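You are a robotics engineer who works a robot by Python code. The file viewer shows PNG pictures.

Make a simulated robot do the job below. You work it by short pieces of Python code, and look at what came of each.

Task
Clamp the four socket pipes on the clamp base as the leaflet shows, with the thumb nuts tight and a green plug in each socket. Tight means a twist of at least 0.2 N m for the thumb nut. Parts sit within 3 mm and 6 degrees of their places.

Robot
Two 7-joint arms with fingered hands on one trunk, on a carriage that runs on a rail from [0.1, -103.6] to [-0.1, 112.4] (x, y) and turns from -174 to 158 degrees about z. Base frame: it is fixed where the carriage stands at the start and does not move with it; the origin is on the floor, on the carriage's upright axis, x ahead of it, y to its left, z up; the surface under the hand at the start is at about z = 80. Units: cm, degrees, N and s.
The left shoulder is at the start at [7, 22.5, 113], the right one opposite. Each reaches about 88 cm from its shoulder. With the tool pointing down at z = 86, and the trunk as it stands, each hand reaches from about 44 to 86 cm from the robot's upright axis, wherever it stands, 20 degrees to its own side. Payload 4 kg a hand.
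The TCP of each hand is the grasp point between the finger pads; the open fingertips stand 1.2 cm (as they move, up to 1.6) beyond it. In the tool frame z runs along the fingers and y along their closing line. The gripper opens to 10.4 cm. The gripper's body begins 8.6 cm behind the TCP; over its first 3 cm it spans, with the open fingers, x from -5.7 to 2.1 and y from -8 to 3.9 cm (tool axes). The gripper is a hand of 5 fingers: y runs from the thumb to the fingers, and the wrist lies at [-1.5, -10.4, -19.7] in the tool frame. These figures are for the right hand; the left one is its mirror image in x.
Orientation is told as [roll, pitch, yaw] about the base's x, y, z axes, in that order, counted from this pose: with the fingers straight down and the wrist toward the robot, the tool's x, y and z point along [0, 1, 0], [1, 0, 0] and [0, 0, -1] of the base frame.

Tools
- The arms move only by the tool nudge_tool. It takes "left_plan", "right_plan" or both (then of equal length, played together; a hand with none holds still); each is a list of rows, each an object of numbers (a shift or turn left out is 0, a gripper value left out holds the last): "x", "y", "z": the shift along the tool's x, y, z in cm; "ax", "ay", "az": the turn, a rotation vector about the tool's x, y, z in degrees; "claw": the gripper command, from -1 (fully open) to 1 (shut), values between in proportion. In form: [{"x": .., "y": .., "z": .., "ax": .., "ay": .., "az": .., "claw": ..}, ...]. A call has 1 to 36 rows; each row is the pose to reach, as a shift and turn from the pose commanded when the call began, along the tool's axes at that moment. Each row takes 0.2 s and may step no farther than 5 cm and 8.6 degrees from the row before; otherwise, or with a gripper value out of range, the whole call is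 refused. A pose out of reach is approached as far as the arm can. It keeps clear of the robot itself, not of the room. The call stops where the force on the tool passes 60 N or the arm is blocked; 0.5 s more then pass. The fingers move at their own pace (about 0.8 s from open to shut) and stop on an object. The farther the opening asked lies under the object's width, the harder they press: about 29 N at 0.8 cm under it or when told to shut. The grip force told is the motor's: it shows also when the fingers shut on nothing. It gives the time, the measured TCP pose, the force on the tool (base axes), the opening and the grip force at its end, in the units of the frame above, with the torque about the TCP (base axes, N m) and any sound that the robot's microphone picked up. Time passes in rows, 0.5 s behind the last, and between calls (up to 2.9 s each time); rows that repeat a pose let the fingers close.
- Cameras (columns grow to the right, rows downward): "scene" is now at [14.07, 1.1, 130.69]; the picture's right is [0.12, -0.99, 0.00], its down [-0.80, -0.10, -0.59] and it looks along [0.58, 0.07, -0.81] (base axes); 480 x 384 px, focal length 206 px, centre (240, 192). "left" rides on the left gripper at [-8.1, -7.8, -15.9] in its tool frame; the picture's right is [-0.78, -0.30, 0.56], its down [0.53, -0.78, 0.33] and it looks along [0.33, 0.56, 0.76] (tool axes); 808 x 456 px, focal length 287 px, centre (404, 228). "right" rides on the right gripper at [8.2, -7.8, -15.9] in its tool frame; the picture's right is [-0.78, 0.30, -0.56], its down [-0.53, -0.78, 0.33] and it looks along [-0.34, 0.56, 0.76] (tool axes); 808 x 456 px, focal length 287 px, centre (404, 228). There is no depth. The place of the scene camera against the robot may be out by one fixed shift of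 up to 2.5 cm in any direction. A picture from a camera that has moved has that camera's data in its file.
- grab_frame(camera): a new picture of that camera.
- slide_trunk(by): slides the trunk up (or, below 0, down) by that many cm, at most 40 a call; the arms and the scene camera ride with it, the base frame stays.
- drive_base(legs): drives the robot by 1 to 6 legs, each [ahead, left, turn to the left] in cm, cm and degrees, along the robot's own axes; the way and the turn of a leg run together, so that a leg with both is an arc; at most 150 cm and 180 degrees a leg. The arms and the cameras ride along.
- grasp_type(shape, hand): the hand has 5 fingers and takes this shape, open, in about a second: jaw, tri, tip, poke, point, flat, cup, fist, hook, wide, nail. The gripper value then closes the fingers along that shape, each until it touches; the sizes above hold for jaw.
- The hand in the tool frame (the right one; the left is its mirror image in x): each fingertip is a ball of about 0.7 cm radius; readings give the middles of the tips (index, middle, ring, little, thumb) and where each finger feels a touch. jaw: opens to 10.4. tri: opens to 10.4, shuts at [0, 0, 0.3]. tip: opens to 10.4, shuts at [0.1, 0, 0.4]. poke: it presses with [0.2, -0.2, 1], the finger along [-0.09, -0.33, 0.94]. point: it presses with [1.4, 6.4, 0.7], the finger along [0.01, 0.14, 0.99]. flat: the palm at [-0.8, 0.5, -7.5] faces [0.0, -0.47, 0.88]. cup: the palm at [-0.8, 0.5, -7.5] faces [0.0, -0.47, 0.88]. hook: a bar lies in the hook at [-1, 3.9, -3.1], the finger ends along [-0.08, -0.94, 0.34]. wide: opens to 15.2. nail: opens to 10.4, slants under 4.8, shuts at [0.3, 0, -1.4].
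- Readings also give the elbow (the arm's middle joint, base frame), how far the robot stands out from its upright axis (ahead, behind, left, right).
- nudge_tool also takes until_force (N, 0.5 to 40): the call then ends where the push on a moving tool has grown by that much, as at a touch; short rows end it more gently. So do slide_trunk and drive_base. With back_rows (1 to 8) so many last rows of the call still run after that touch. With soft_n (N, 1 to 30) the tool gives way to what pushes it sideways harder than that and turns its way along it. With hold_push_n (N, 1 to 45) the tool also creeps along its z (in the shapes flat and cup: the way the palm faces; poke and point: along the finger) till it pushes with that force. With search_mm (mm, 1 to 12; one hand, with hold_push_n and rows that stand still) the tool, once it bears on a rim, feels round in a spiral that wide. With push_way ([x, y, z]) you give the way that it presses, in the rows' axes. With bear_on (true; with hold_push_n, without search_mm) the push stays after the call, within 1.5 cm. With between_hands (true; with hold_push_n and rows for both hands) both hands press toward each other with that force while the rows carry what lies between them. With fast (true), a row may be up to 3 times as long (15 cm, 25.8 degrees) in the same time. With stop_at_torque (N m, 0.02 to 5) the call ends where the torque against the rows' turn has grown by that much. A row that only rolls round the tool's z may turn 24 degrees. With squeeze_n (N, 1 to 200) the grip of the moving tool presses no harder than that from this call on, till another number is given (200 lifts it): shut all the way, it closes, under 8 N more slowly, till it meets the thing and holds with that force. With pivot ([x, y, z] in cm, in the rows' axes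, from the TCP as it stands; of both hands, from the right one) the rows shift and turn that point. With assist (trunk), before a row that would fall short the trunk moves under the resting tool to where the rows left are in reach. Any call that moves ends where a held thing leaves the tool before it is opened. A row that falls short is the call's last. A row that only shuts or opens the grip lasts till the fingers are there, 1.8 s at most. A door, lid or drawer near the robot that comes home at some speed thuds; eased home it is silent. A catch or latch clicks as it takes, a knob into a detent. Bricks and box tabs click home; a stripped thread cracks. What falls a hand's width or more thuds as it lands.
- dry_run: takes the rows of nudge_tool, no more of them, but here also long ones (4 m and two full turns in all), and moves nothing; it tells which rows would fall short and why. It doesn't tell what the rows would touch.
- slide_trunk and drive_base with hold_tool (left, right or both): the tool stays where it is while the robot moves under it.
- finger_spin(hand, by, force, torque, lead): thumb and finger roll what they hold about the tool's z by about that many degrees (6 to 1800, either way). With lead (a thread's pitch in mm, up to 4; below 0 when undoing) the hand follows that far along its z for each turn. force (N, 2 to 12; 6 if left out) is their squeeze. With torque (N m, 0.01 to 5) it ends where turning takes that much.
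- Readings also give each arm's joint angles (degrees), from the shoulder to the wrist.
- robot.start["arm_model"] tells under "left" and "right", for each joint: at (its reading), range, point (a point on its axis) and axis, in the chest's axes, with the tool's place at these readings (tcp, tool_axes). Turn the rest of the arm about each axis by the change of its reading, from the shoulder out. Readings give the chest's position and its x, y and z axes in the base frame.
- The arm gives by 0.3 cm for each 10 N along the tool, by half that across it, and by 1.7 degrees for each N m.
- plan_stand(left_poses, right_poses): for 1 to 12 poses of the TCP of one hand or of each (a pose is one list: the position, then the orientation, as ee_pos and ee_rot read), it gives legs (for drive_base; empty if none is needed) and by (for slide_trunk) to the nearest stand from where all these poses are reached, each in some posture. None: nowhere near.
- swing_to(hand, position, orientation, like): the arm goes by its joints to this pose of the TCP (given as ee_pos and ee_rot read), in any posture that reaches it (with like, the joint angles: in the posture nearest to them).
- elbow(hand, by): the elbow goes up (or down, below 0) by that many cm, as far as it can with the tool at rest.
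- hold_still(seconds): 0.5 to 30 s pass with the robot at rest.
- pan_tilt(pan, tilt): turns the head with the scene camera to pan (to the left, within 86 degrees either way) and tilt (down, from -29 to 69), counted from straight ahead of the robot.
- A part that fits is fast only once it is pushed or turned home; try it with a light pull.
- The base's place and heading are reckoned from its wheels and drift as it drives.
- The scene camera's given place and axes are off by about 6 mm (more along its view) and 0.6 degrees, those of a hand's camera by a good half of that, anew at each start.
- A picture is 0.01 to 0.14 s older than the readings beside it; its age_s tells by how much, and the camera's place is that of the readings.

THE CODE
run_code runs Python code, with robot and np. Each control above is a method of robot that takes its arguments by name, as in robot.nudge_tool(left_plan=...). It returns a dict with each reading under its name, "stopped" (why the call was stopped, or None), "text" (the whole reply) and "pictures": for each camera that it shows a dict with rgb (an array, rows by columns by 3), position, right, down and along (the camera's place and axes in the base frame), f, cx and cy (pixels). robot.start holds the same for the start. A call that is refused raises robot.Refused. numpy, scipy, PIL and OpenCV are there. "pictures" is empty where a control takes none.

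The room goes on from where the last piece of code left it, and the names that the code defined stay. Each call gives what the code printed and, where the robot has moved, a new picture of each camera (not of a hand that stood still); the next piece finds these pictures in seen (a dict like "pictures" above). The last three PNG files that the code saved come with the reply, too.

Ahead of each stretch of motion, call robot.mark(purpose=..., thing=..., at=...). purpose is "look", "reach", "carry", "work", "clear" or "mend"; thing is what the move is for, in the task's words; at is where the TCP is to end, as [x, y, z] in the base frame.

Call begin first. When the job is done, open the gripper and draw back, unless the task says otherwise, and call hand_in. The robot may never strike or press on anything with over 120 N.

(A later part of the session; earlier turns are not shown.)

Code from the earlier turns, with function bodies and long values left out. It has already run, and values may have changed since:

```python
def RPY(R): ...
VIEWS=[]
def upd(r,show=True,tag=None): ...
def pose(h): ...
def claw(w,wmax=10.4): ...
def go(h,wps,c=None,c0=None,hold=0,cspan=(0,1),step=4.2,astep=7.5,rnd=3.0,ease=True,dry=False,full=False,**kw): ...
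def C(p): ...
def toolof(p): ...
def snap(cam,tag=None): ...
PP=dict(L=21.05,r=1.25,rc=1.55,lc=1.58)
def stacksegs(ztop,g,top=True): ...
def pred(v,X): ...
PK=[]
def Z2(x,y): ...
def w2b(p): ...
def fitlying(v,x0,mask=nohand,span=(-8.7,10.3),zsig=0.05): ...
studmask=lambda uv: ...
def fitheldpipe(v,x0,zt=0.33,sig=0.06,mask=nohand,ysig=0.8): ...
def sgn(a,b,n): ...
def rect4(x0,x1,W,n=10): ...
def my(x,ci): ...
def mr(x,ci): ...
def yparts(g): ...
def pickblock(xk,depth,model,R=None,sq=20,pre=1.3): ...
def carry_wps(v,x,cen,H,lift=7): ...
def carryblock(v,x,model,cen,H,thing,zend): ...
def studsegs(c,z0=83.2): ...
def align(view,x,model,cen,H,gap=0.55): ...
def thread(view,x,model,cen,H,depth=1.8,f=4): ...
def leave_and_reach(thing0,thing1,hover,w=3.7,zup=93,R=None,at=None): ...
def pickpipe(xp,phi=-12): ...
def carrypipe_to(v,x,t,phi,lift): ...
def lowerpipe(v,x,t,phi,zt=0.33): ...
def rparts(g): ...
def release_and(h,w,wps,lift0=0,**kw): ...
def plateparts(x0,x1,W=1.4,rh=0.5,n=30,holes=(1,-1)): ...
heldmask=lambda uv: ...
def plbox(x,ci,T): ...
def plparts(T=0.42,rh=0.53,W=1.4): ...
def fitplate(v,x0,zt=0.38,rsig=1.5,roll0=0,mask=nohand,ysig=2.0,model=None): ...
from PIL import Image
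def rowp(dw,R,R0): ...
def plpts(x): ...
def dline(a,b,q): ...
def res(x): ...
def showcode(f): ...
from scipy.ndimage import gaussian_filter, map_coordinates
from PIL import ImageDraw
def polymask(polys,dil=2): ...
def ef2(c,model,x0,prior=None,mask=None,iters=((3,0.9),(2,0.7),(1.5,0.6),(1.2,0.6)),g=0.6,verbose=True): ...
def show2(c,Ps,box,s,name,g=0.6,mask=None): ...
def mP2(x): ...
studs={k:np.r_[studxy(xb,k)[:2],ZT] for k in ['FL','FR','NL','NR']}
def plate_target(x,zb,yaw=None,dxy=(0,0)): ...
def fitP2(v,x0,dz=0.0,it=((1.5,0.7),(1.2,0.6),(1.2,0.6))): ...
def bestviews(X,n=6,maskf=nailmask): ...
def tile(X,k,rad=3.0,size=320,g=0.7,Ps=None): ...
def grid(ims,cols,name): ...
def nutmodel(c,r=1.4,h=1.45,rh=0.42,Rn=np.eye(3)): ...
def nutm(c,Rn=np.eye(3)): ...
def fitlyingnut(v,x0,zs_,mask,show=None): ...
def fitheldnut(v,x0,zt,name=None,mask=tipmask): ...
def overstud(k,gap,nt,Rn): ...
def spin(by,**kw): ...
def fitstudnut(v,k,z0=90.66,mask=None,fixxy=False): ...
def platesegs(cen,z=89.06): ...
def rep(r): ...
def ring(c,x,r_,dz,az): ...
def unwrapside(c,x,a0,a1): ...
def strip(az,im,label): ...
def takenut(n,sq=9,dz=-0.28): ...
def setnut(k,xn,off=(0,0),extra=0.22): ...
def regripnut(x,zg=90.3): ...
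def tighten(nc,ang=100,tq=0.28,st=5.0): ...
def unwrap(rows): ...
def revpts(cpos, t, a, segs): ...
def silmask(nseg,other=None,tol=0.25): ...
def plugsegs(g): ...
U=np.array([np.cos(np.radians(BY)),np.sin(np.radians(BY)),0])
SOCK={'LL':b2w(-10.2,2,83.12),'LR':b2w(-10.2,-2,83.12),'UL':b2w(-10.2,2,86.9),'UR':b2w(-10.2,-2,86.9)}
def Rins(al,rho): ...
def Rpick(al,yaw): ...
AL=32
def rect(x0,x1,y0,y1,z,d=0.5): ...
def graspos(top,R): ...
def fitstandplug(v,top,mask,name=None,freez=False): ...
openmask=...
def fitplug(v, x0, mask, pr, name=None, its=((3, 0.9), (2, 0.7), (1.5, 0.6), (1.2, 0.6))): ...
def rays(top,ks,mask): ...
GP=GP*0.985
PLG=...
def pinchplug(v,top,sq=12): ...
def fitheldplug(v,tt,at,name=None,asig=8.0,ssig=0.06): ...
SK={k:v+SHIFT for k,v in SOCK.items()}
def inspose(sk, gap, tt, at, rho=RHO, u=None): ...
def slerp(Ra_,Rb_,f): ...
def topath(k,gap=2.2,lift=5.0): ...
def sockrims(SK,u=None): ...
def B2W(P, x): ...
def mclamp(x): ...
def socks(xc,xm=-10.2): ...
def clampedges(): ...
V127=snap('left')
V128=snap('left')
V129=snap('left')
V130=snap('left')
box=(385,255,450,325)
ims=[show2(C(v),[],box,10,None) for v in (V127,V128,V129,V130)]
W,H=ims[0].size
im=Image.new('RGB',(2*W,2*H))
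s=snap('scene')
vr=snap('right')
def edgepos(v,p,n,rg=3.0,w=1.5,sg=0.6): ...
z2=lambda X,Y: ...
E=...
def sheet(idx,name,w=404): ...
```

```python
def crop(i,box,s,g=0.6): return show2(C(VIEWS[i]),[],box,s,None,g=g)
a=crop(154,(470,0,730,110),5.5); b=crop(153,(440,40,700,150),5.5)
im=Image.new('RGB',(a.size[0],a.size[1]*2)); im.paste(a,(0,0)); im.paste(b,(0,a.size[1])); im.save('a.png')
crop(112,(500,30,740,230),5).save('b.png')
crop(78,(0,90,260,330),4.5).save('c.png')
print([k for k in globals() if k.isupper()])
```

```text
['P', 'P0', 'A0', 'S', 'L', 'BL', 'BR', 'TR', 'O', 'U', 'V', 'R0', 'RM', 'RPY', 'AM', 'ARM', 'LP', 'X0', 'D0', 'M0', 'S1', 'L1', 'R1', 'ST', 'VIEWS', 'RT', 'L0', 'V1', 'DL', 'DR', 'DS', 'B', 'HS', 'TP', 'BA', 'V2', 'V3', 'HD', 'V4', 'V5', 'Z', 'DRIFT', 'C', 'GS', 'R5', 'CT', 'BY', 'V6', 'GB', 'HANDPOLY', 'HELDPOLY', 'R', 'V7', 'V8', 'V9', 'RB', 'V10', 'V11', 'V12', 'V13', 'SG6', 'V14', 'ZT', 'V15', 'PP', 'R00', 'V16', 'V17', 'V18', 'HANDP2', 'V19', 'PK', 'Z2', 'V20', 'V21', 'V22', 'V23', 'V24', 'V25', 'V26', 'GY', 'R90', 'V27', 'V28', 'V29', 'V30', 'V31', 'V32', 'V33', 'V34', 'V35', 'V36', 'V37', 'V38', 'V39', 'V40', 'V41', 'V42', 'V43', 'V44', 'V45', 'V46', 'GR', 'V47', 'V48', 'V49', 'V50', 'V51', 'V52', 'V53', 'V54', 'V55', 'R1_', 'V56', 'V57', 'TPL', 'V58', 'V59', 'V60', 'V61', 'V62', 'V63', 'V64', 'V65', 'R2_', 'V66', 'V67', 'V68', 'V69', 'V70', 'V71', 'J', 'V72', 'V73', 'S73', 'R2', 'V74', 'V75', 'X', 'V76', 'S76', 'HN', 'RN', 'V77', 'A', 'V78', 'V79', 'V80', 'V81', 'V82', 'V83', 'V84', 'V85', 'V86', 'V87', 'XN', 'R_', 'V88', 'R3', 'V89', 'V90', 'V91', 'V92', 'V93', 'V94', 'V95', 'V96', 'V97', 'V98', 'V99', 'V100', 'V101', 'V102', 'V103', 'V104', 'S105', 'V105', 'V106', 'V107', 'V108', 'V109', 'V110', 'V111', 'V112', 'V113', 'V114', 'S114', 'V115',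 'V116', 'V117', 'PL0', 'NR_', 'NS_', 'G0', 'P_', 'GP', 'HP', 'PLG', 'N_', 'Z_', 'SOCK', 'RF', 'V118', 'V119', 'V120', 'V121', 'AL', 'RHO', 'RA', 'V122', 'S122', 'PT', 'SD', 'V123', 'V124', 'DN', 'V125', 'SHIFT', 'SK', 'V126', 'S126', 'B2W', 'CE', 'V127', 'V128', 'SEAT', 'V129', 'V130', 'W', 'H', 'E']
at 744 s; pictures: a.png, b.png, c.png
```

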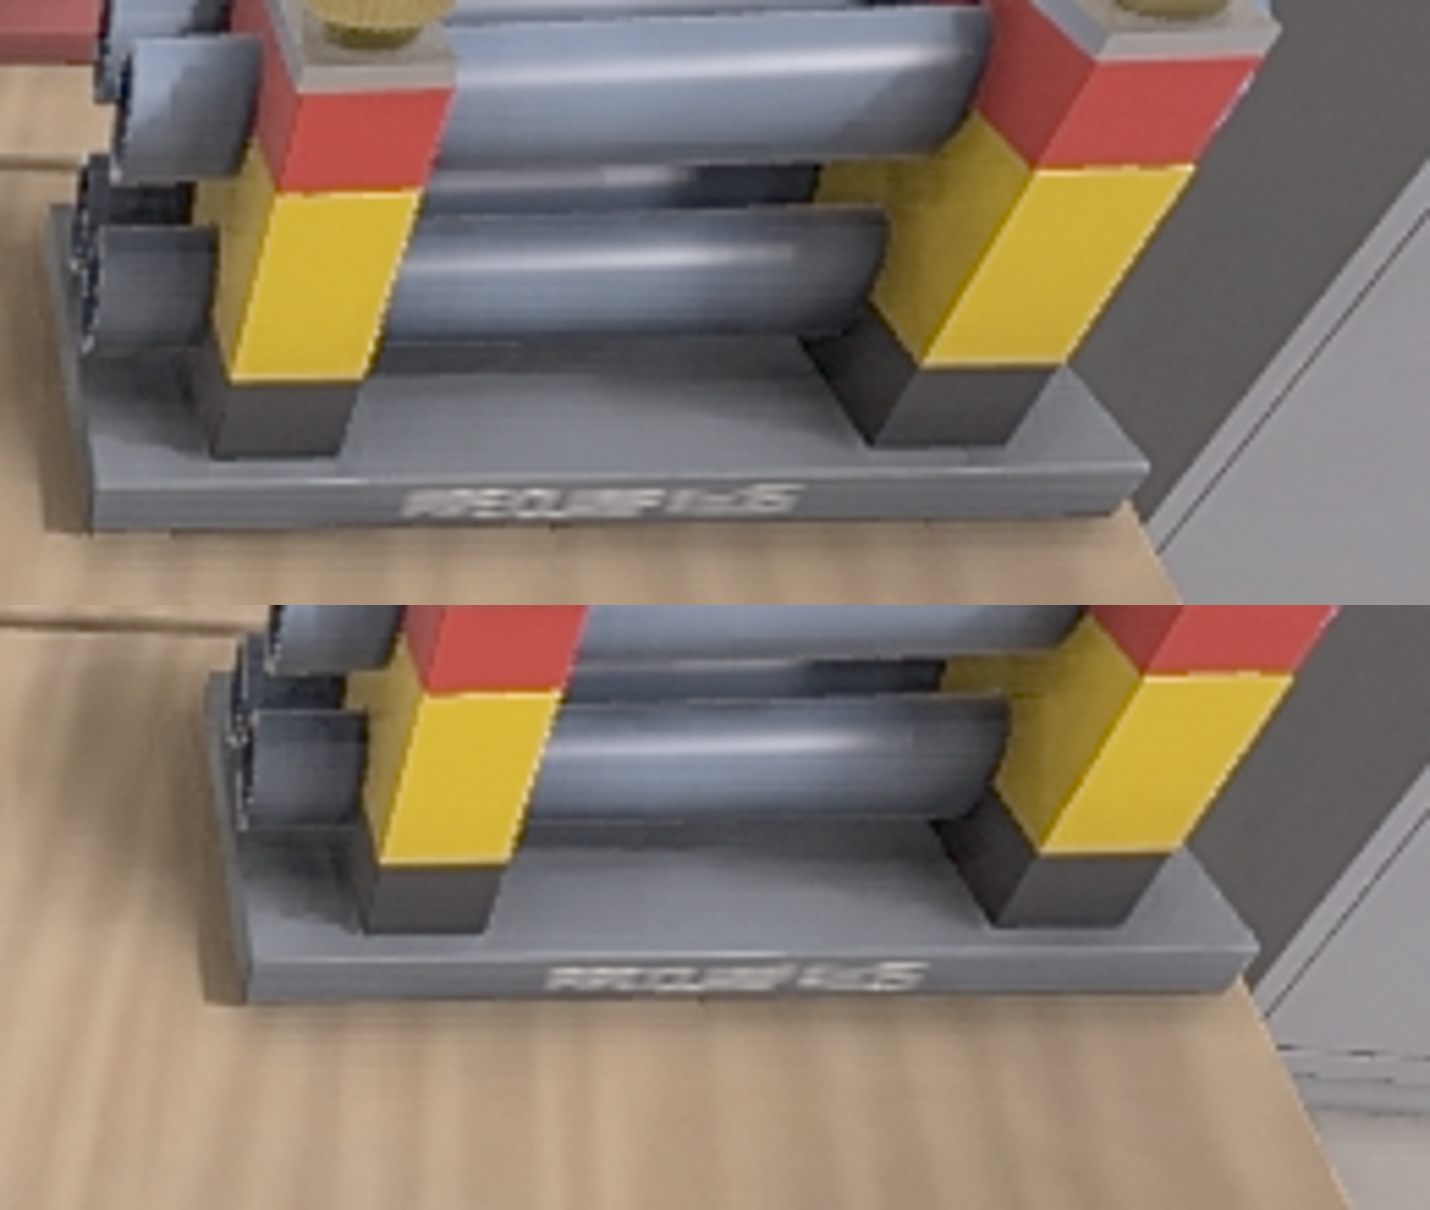

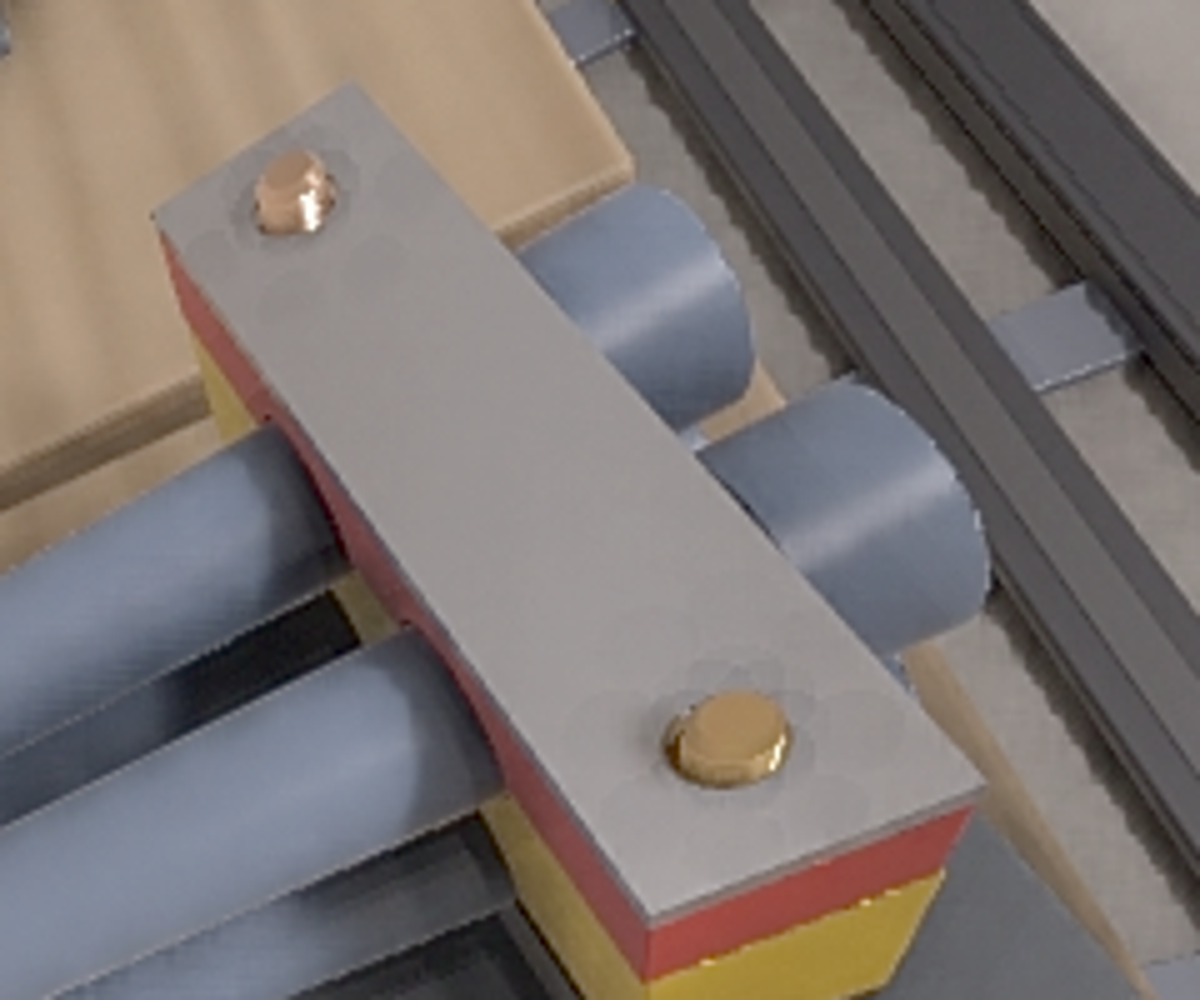

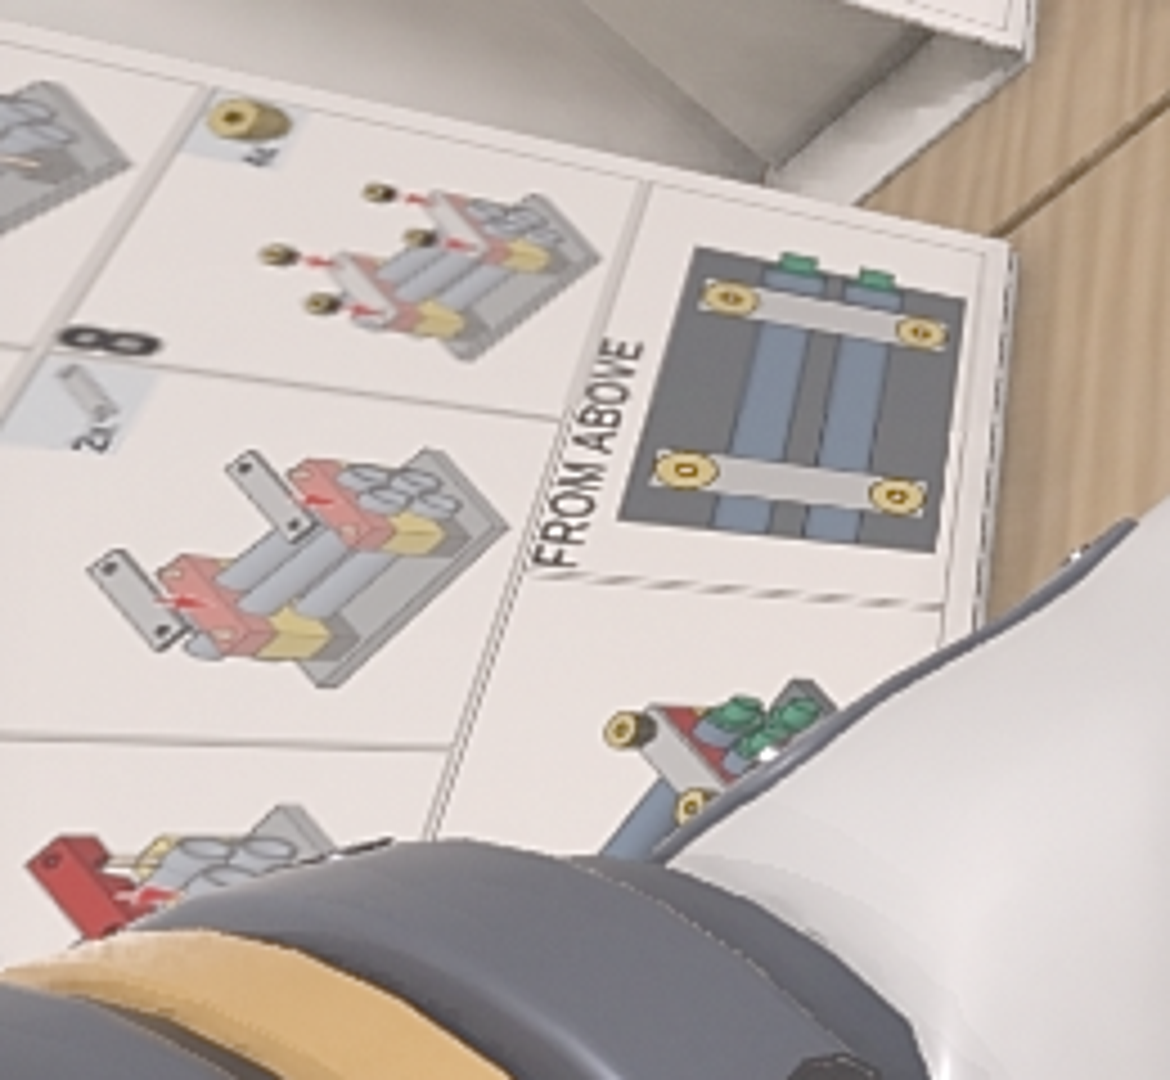

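```python
import cv2
sheet([76,77,78,79,86,88,116,117,64,63,38,39,104,105,102,153],'a.png')
print(SOCK, studs); print(PP, PK)
for nm in ['GS','GB','GY','GR','BA','TPL']:
    print(nm, globals()[nm])
```

```text
{'LL': array([ 34.79534637, -23.33509193,  83.12      ]), 'LR': array([ 35.38857581, -27.29085719,  83.12      ]), 'UL': array([ 34.79534637, -23.33509193,  86.9       ]), 'UR': array([ 35.38857581, -27.29085719,  86.9       ])} {'FL': array([ 51.3898764 , -18.01516966,  89.72      ]), 'FR': array([ 52.81362705, -27.5090063 ,  89.72      ]), 'NL': array([ 37.54469798, -20.09147269,  89.72      ]), 'NR': array([ 38.96844862, -29.58530933,  89.72      ])}
{'L': 21.05, 'r': 1.25, 'rc': 1.55, 'lc': 1.58} [('V10', 'FR', array([489.3, 248. ]), (477, 236)), ('V14', 'FR', array([430.2, 125.8]), (418, 114)), ('V14', 'NR', array([510.3, 239.8]), (498, 228)), ('V16', 'FR', array([409.1, 128.1]), (397, 116)), ('V16', 'NR', array([483.3, 242.8]), (471, 231)), ('V19', 'FL', array([392.6, 413.7]), (381, 402)), ('V19', 'NL', array([576.1, 334. ]), (564, 322)), ('V19', 'NR', array([496.3, 212.2]), (484, 200)), ('V15', 'FL', array([261.5, 162.2]), (250, 150)), ('V15', 'FR', array([320.8,  65.8]), (309, 54))]
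GS [6.24424429 1.40833216 1.70730778 3.31494378 0.71329985]
GB {'L': 11.0, 'W': 7.0, 'a': 7.0, 'hs': 4.8, 'h': 8.38, 'r': 0.39}
GY [6.2  1.4  3.6  3.29 0.71]
GR [6.2  1.4  1.7  3.29 0.71]
BA <class 'BA'>
TPL 0.42
at 744 s; pictures: a.png
```

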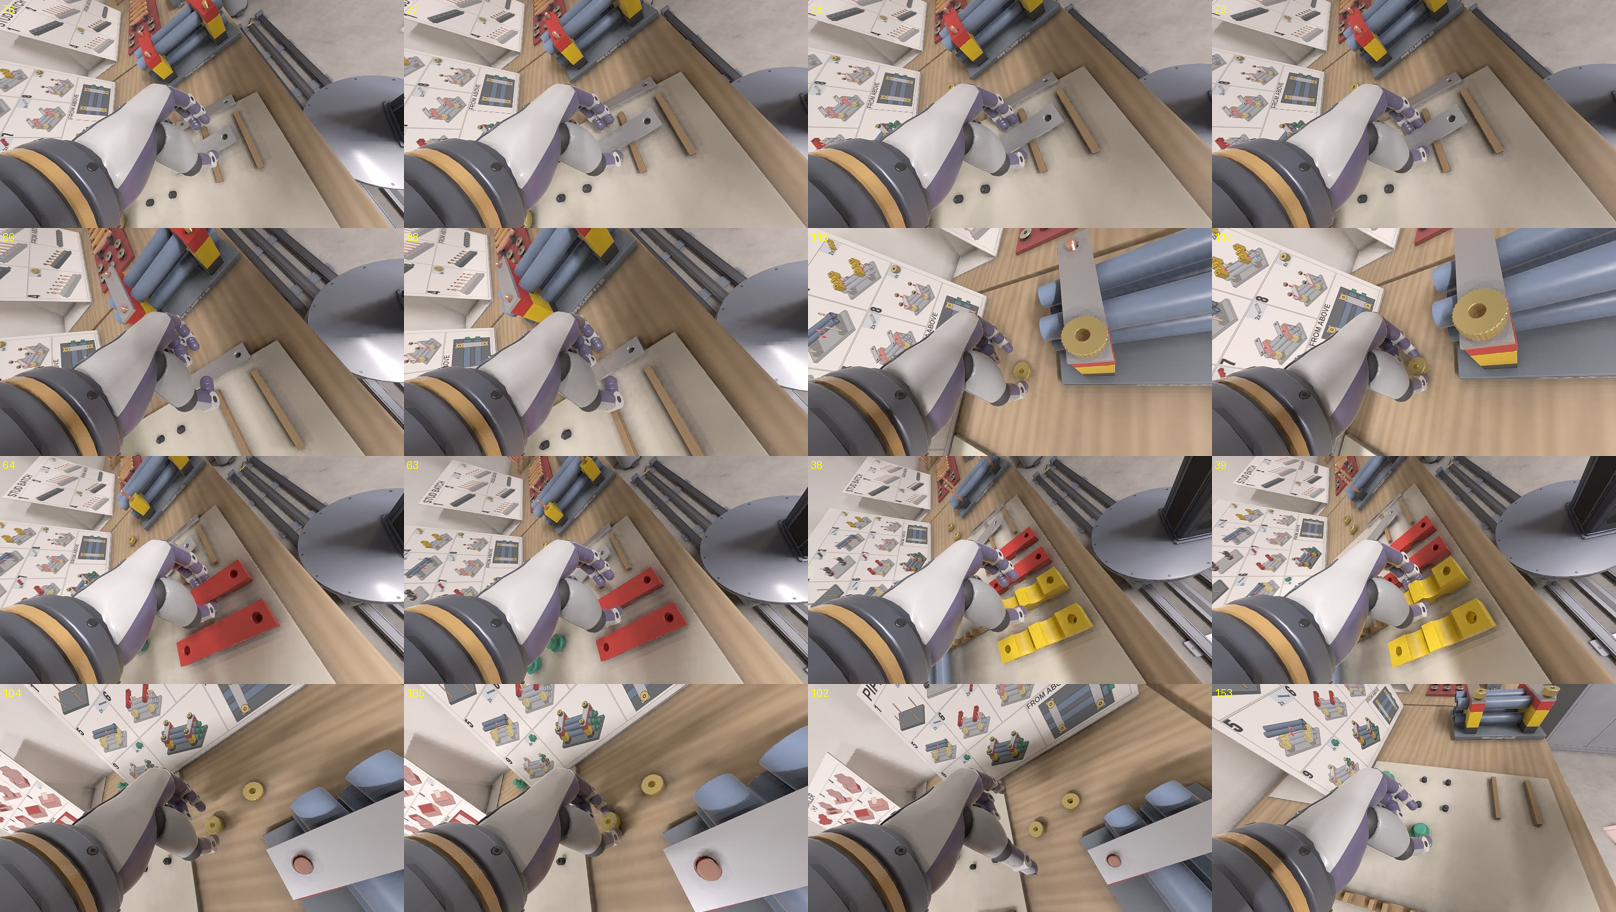

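```python
def rect(i,cs,name=None,s=45):
    src=np.array(cs,np.float32); dst=np.array([[-11,7],[-11,-7],[11,-7],[11,7]],np.float32)
    D=np.stack([(13-dst[:,0]*1.0)*s,(9+dst[:,1]*1.0)*s],1).astype(np.float32)
    Hm=cv2.getPerspectiveTransform(src,D)
    im=cv2.warpPerspective((255*(VIEWS[i]['rgb']/255.)**0.7).astype(np.uint8),Hm,(int(27*s),int(18*s)),flags=cv2.INTER_CUBIC)
    im=Image.fromarray(im); d=ImageDraw.Draw(im)
    for x in range(-13,14):
        d.line([((13-x)*s,0),((13-x)*s,14)],fill=(255,0,0)); d.text(((13-x)*s+2,14),str(x),fill=(255,0,0))
    if name: im.save(name)
    return im
f=lambda X,Y:(X/4.5-0.5,90+Y/4.5-0.5)
rect(78,[f(967,298),f(695,246),f(617,519),f(935,552)],'a.png')
crop(22,(240,10,440,170),6).save('b.png')
crop(108,(300,0,500,150),6).save('c.png')
```

```text
at 744 s; pictures: a.png, b.png, c.png
```

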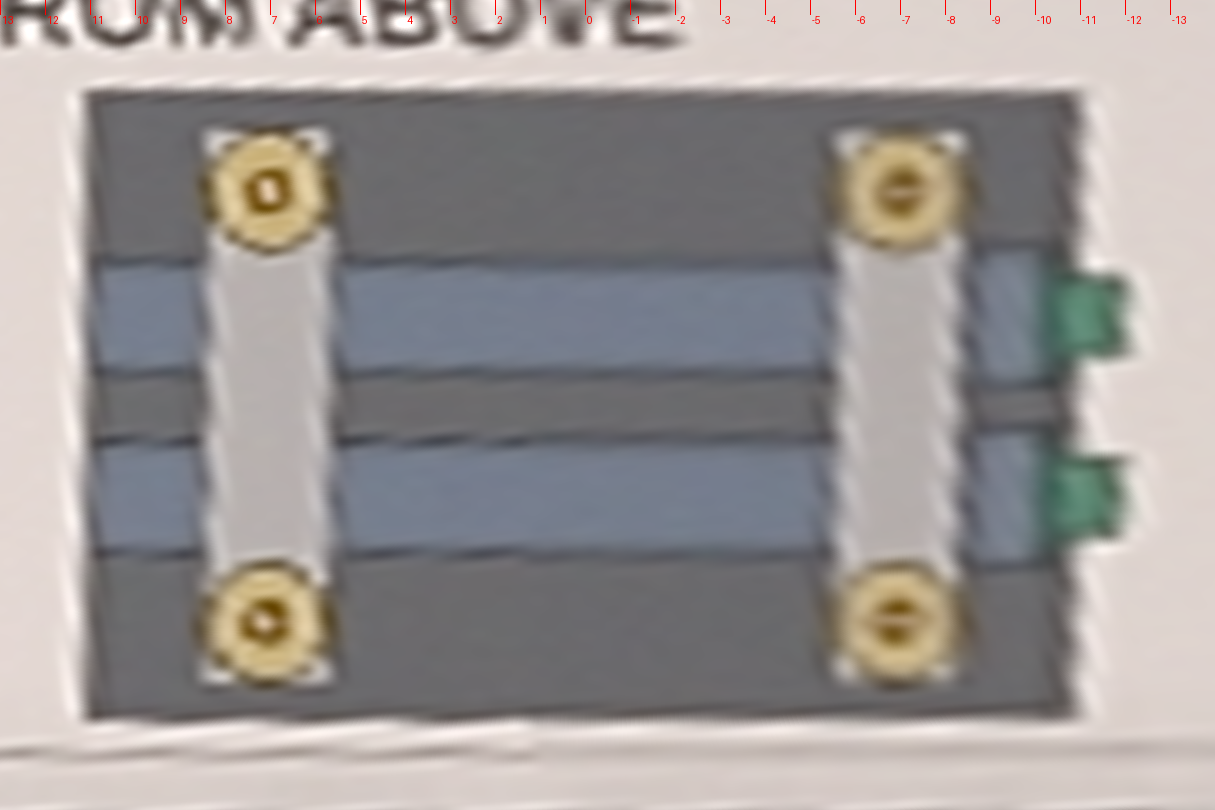

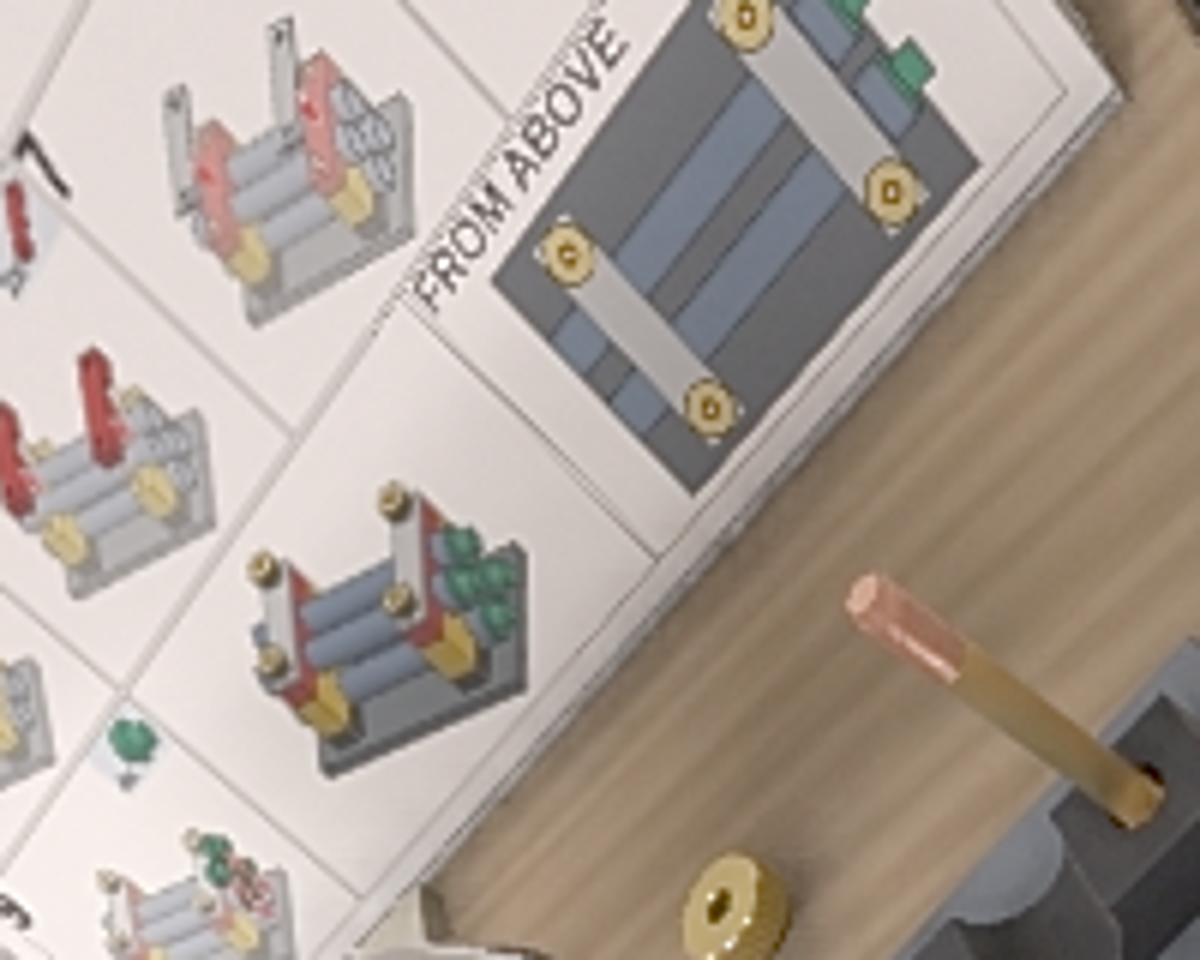

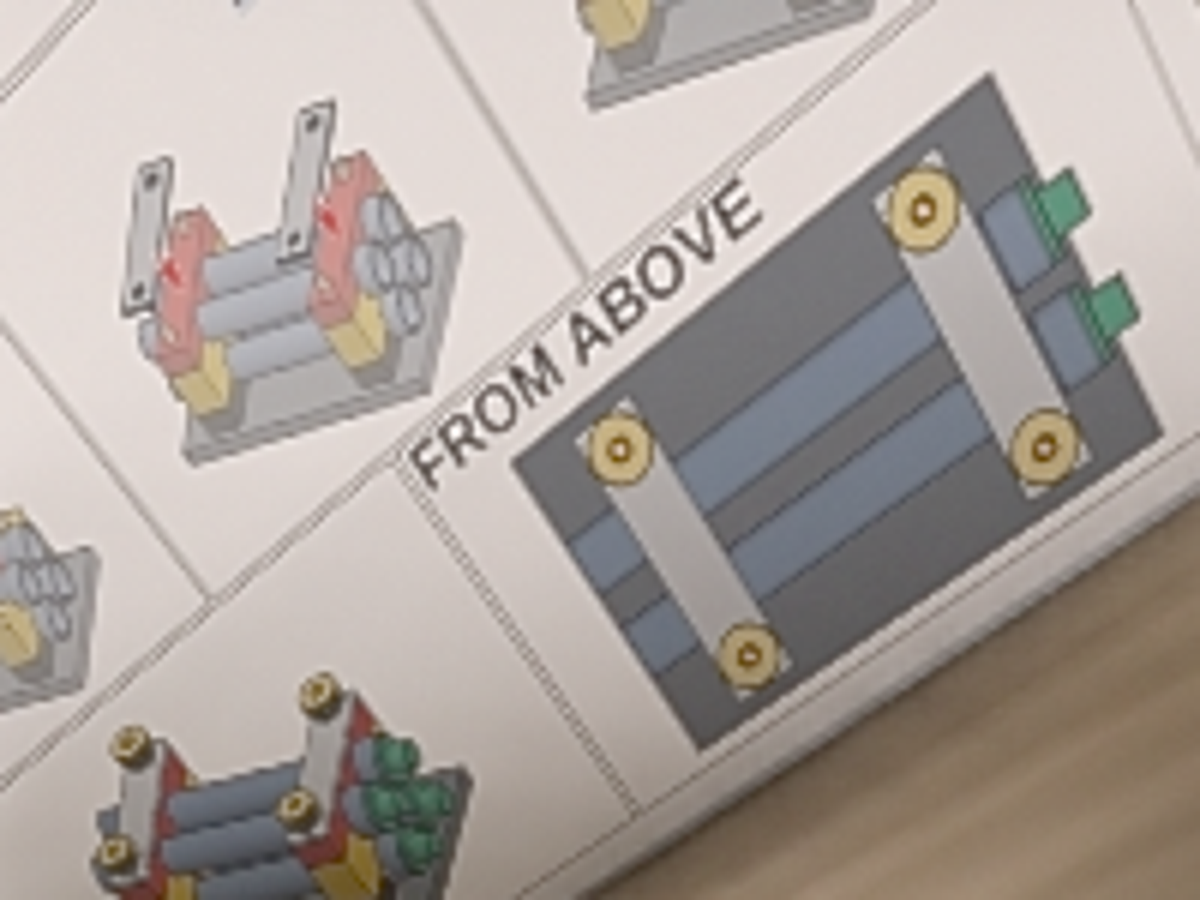

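```python
f=lambda X,Y:(300+X/6-0.5,0+Y/6-0.5)
im=rect(108,[f(1164,433),f(991,71),f(511,461),f(699,752)],'a.png')
A_=np.asarray(im).astype(float)
for y in (7*45,11*45):
    pr=A_[y-25:y+25].mean(0); lum=gaussian_filter(pr.sum(1),1.0)
    mins=[i for i in range(5,len(lum)-5) if lum[i]==lum[i-5:i+6].min() and lum[i-5:i+6].max()-lum[i]>4]
    print([round(13-i/45,2) for i in mins])
```

```text
[10.87, 8.51, 5.49, -5.44, -8.51, -10.18, -10.56, -11.33, -11.84]
[10.82, 8.51, 5.47, -5.44, -8.51, -10.18, -10.56, -11.84]
at 744 s; pictures: a.png
```

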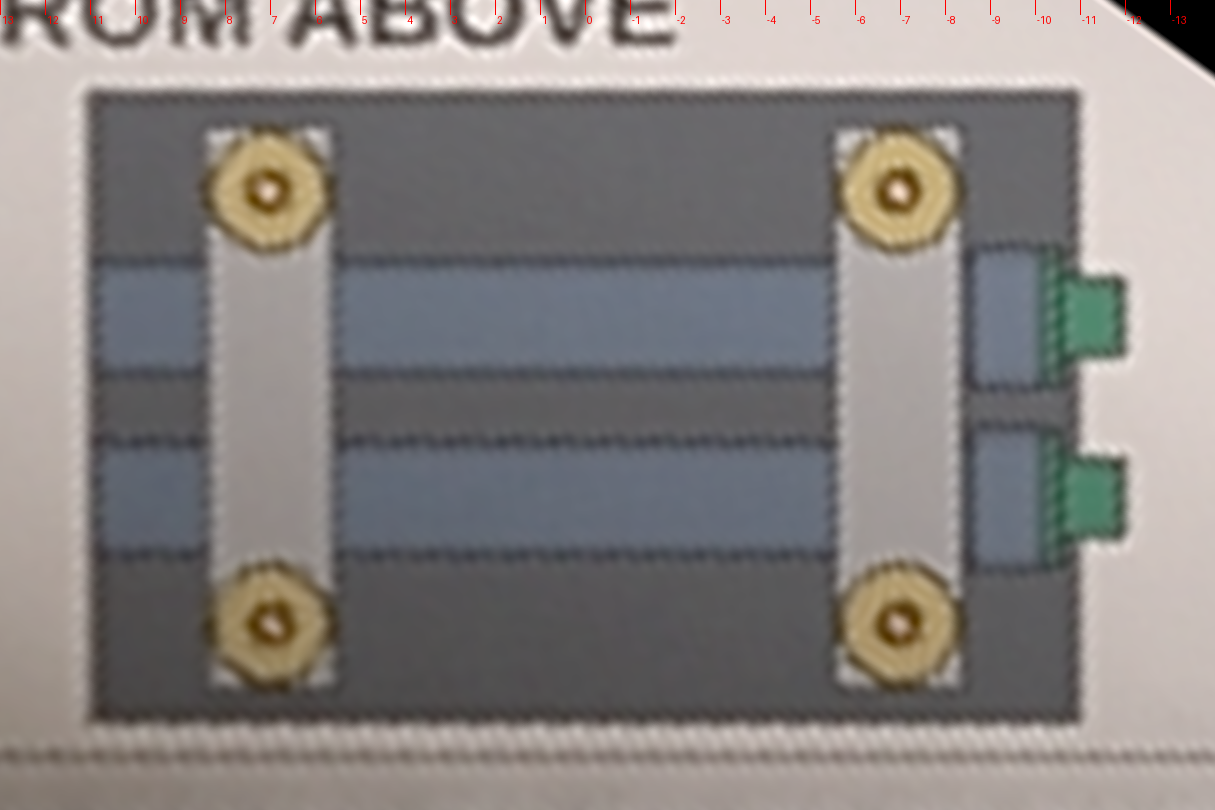

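```python
pa,Ra=pose('left')
robot.mark(purpose='clear',thing='green plug',at=list(pa-2.5*U))
c1=claw(2.7)
rows=[dict(claw=c1),dict(claw=c1)]+[dict(rowp(-U*d,Ra,Ra),claw=c1) for d in (0.4,1.3,2.5)]
r=robot.nudge_tool(left_plan=rows); upd(r,False); rep(r)
V131=snap('left'); c=C(V131)
box=(330,220,500,360)
show2(c,[],box,7,'a.png')
show2(c,[sockrims(SK),revpts(c['position'],SK['LL']-1.73*U,U,plugsegs(GP))[0]],box,7,'b.png')
```

```text
None pos [30.91, -23.87, 83.53] rot [57.5, 20.0, -80.9] F [0.0, -0.1, 0.6] None T [0.01, 0.0, -0.01] tips [0.01, 2.14, 0.35] [-0.07, -2.16, 0.3] touch None w 2.92 g 0.1 []
at 746 s; pictures: scene, left, a.png, b.png
```

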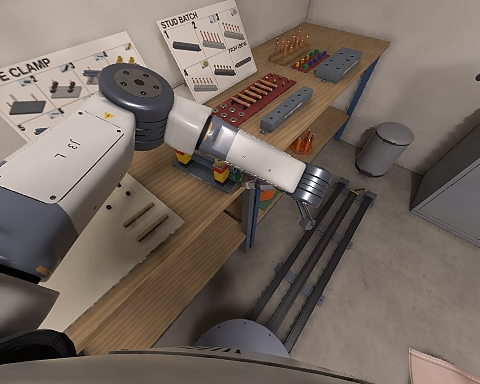

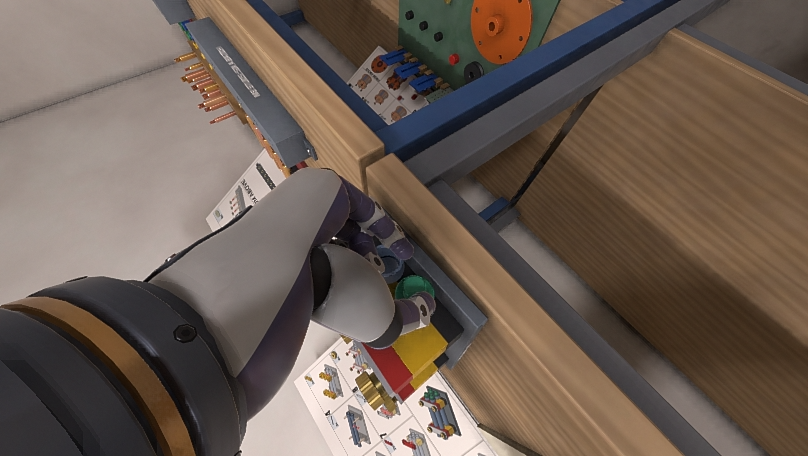

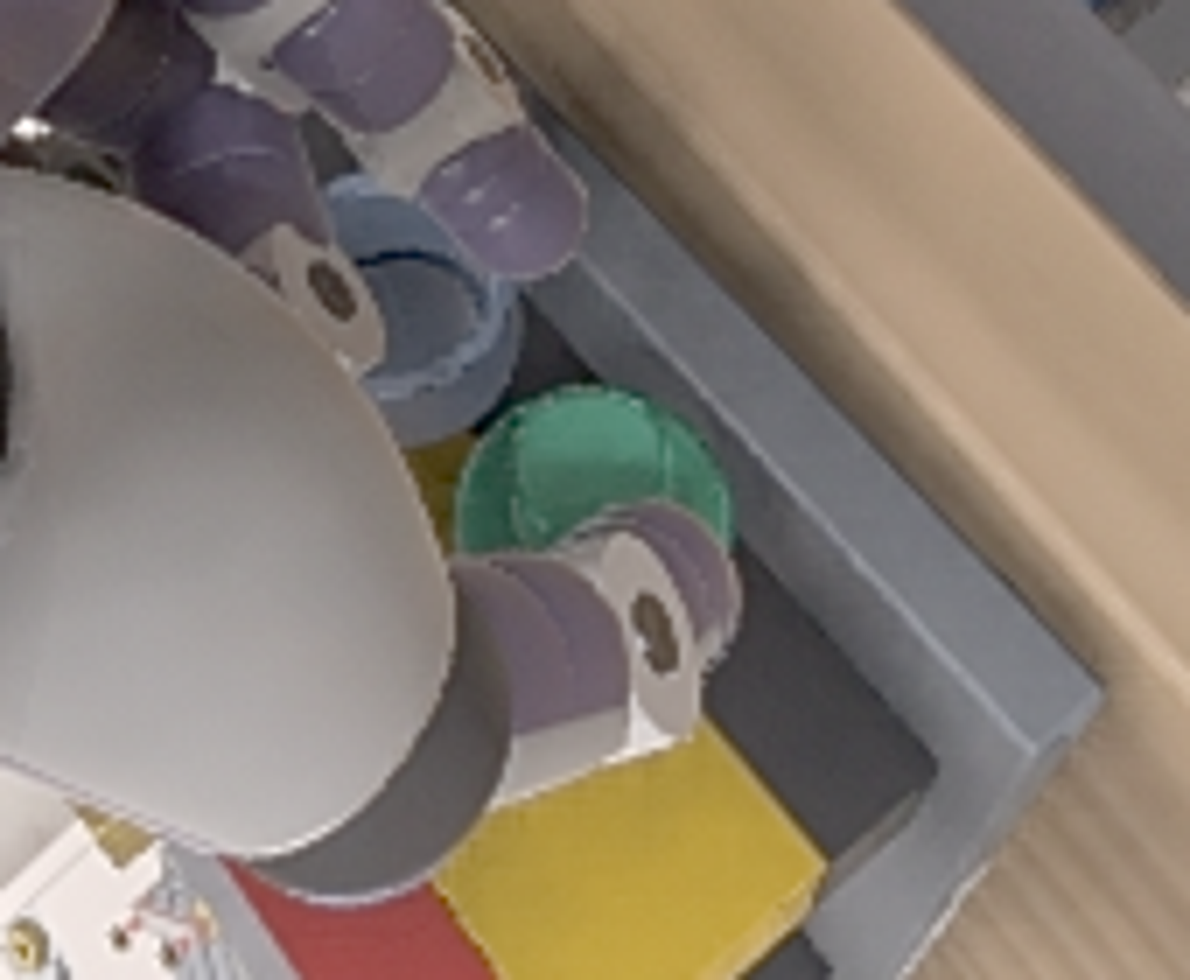

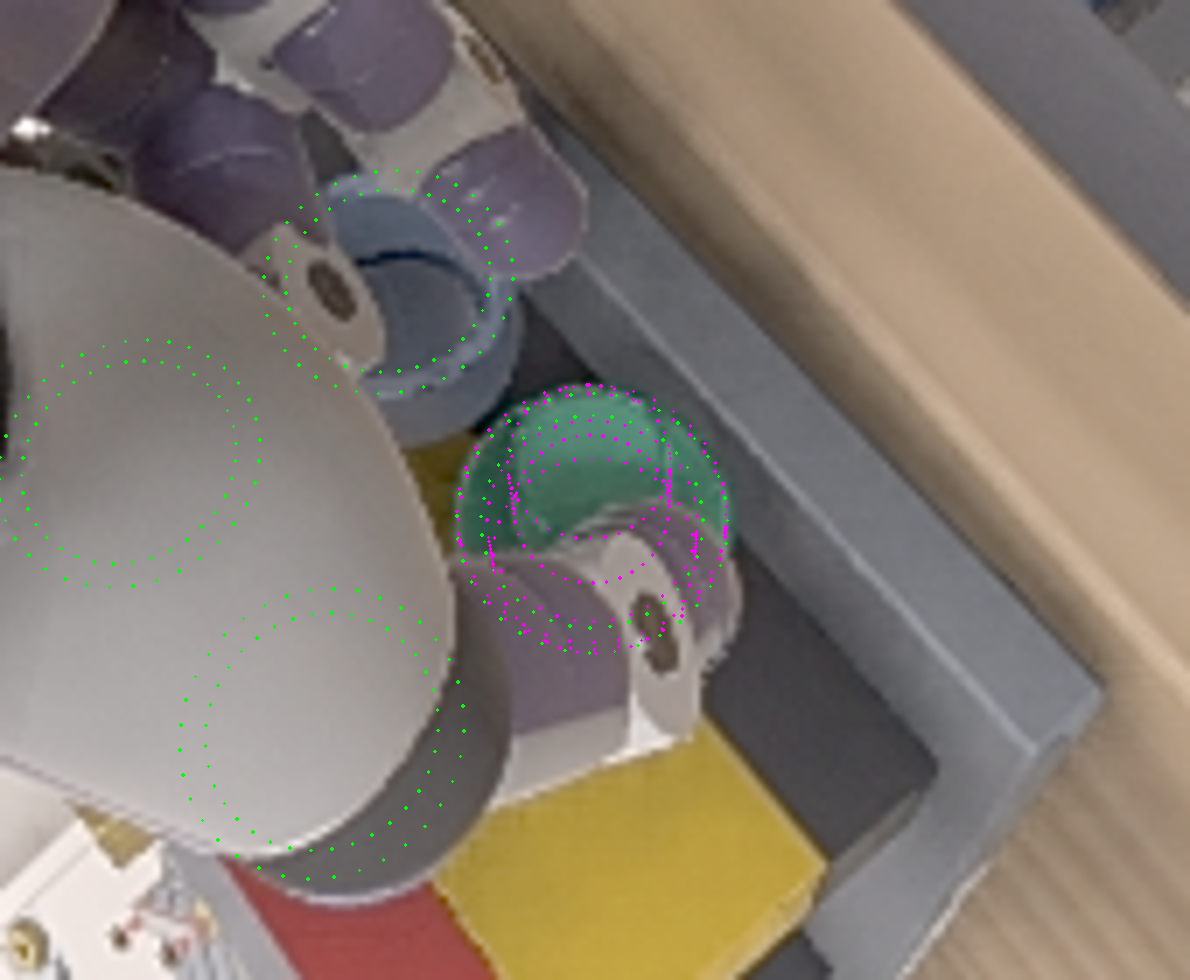

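```python
def backpath(k,yaw,hov=2.3):
    pa,Ra=pose('left'); R=Rpick(AL,yaw); g=graspos(PLG[k],R)
    return [(pa-1.8*U+[0,1.5,1.8],slerp(Ra,R,0.01)),(np.array([34.0,-12.0,92.5]),slerp(Ra,R,0.2)),(np.array([min(g[0]-6,58.0),g[1]*0.5-3,93.5]),slerp(Ra,R,0.72)),(g+[0,0,hov+3],R),(g+[0,0,hov],R)]
w=backpath('B',-60)
for p,R in w: print(np.round(p,1),np.round(RPY(R),1))
r=go('left',w,dry=True)
```

```text
[ 29.1 -22.5  85.3] [ 56.6  19.7 -80.9]
[ 34.  -12.   92.5] [ 39.6  13.7 -79.7]
[58.   3.7 93.5] [ -6.6   1.8 -68.7]
[66.9 13.4 88.9] [-32.   0. -60.]
[66.9 13.4 85.9] [-32.   0. -60.]
17 every row is in reach
left fingertips at the last pose, as now bent (base frame): [[67.9, 11.2, 85.2], [69.7, 15.2, 89.2], [71.1, 16.3, 89.0], [72.2, 17.1, 88.9], [65.8, 14.9, 85.3]]
at 746 s; pictures: scene
```

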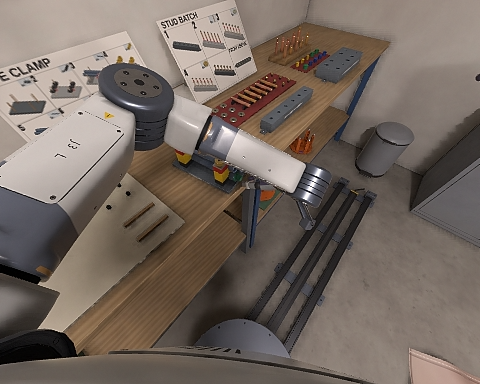

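```python
robot.mark(purpose='reach',thing='green plug',at=list(graspos(PLG['B'],Rpick(AL,-60))))
r=go('left',w,c=claw(4.0),c0=claw(2.7),cspan=(0.2,0.6))
V132=snap('left'); S132=snap('scene')
tB=fitstandplug(V132,PLG['B'],openmask,'a.png'); print(tB-PLG['B'])
show2(C(S132),[],(160,130,270,210),10,'b.png')
```

```text
t 749.7 stopped None | pos [67.19, 13.12, 85.6] rot [-32.3, 0.2, -60.1] F [0.3, -0.2, 0.2] T [-0.03, 0.0, -0.01] w 4.06 g 0.1 q [115.4, 105.4, -127.2, 86.3, 130.9, -55.1, -27.8]
   > left joints allow a turn about the tool's z of: [30.0, -190.0]
ef2 [66.45 13.29 83.9 ] +- [0.01 0.02 0.01] n 40 med 0.44
[-0.23345007  0.01981139 -0.00271088]
at 750 s; pictures: scene, left, a.png, b.png
```

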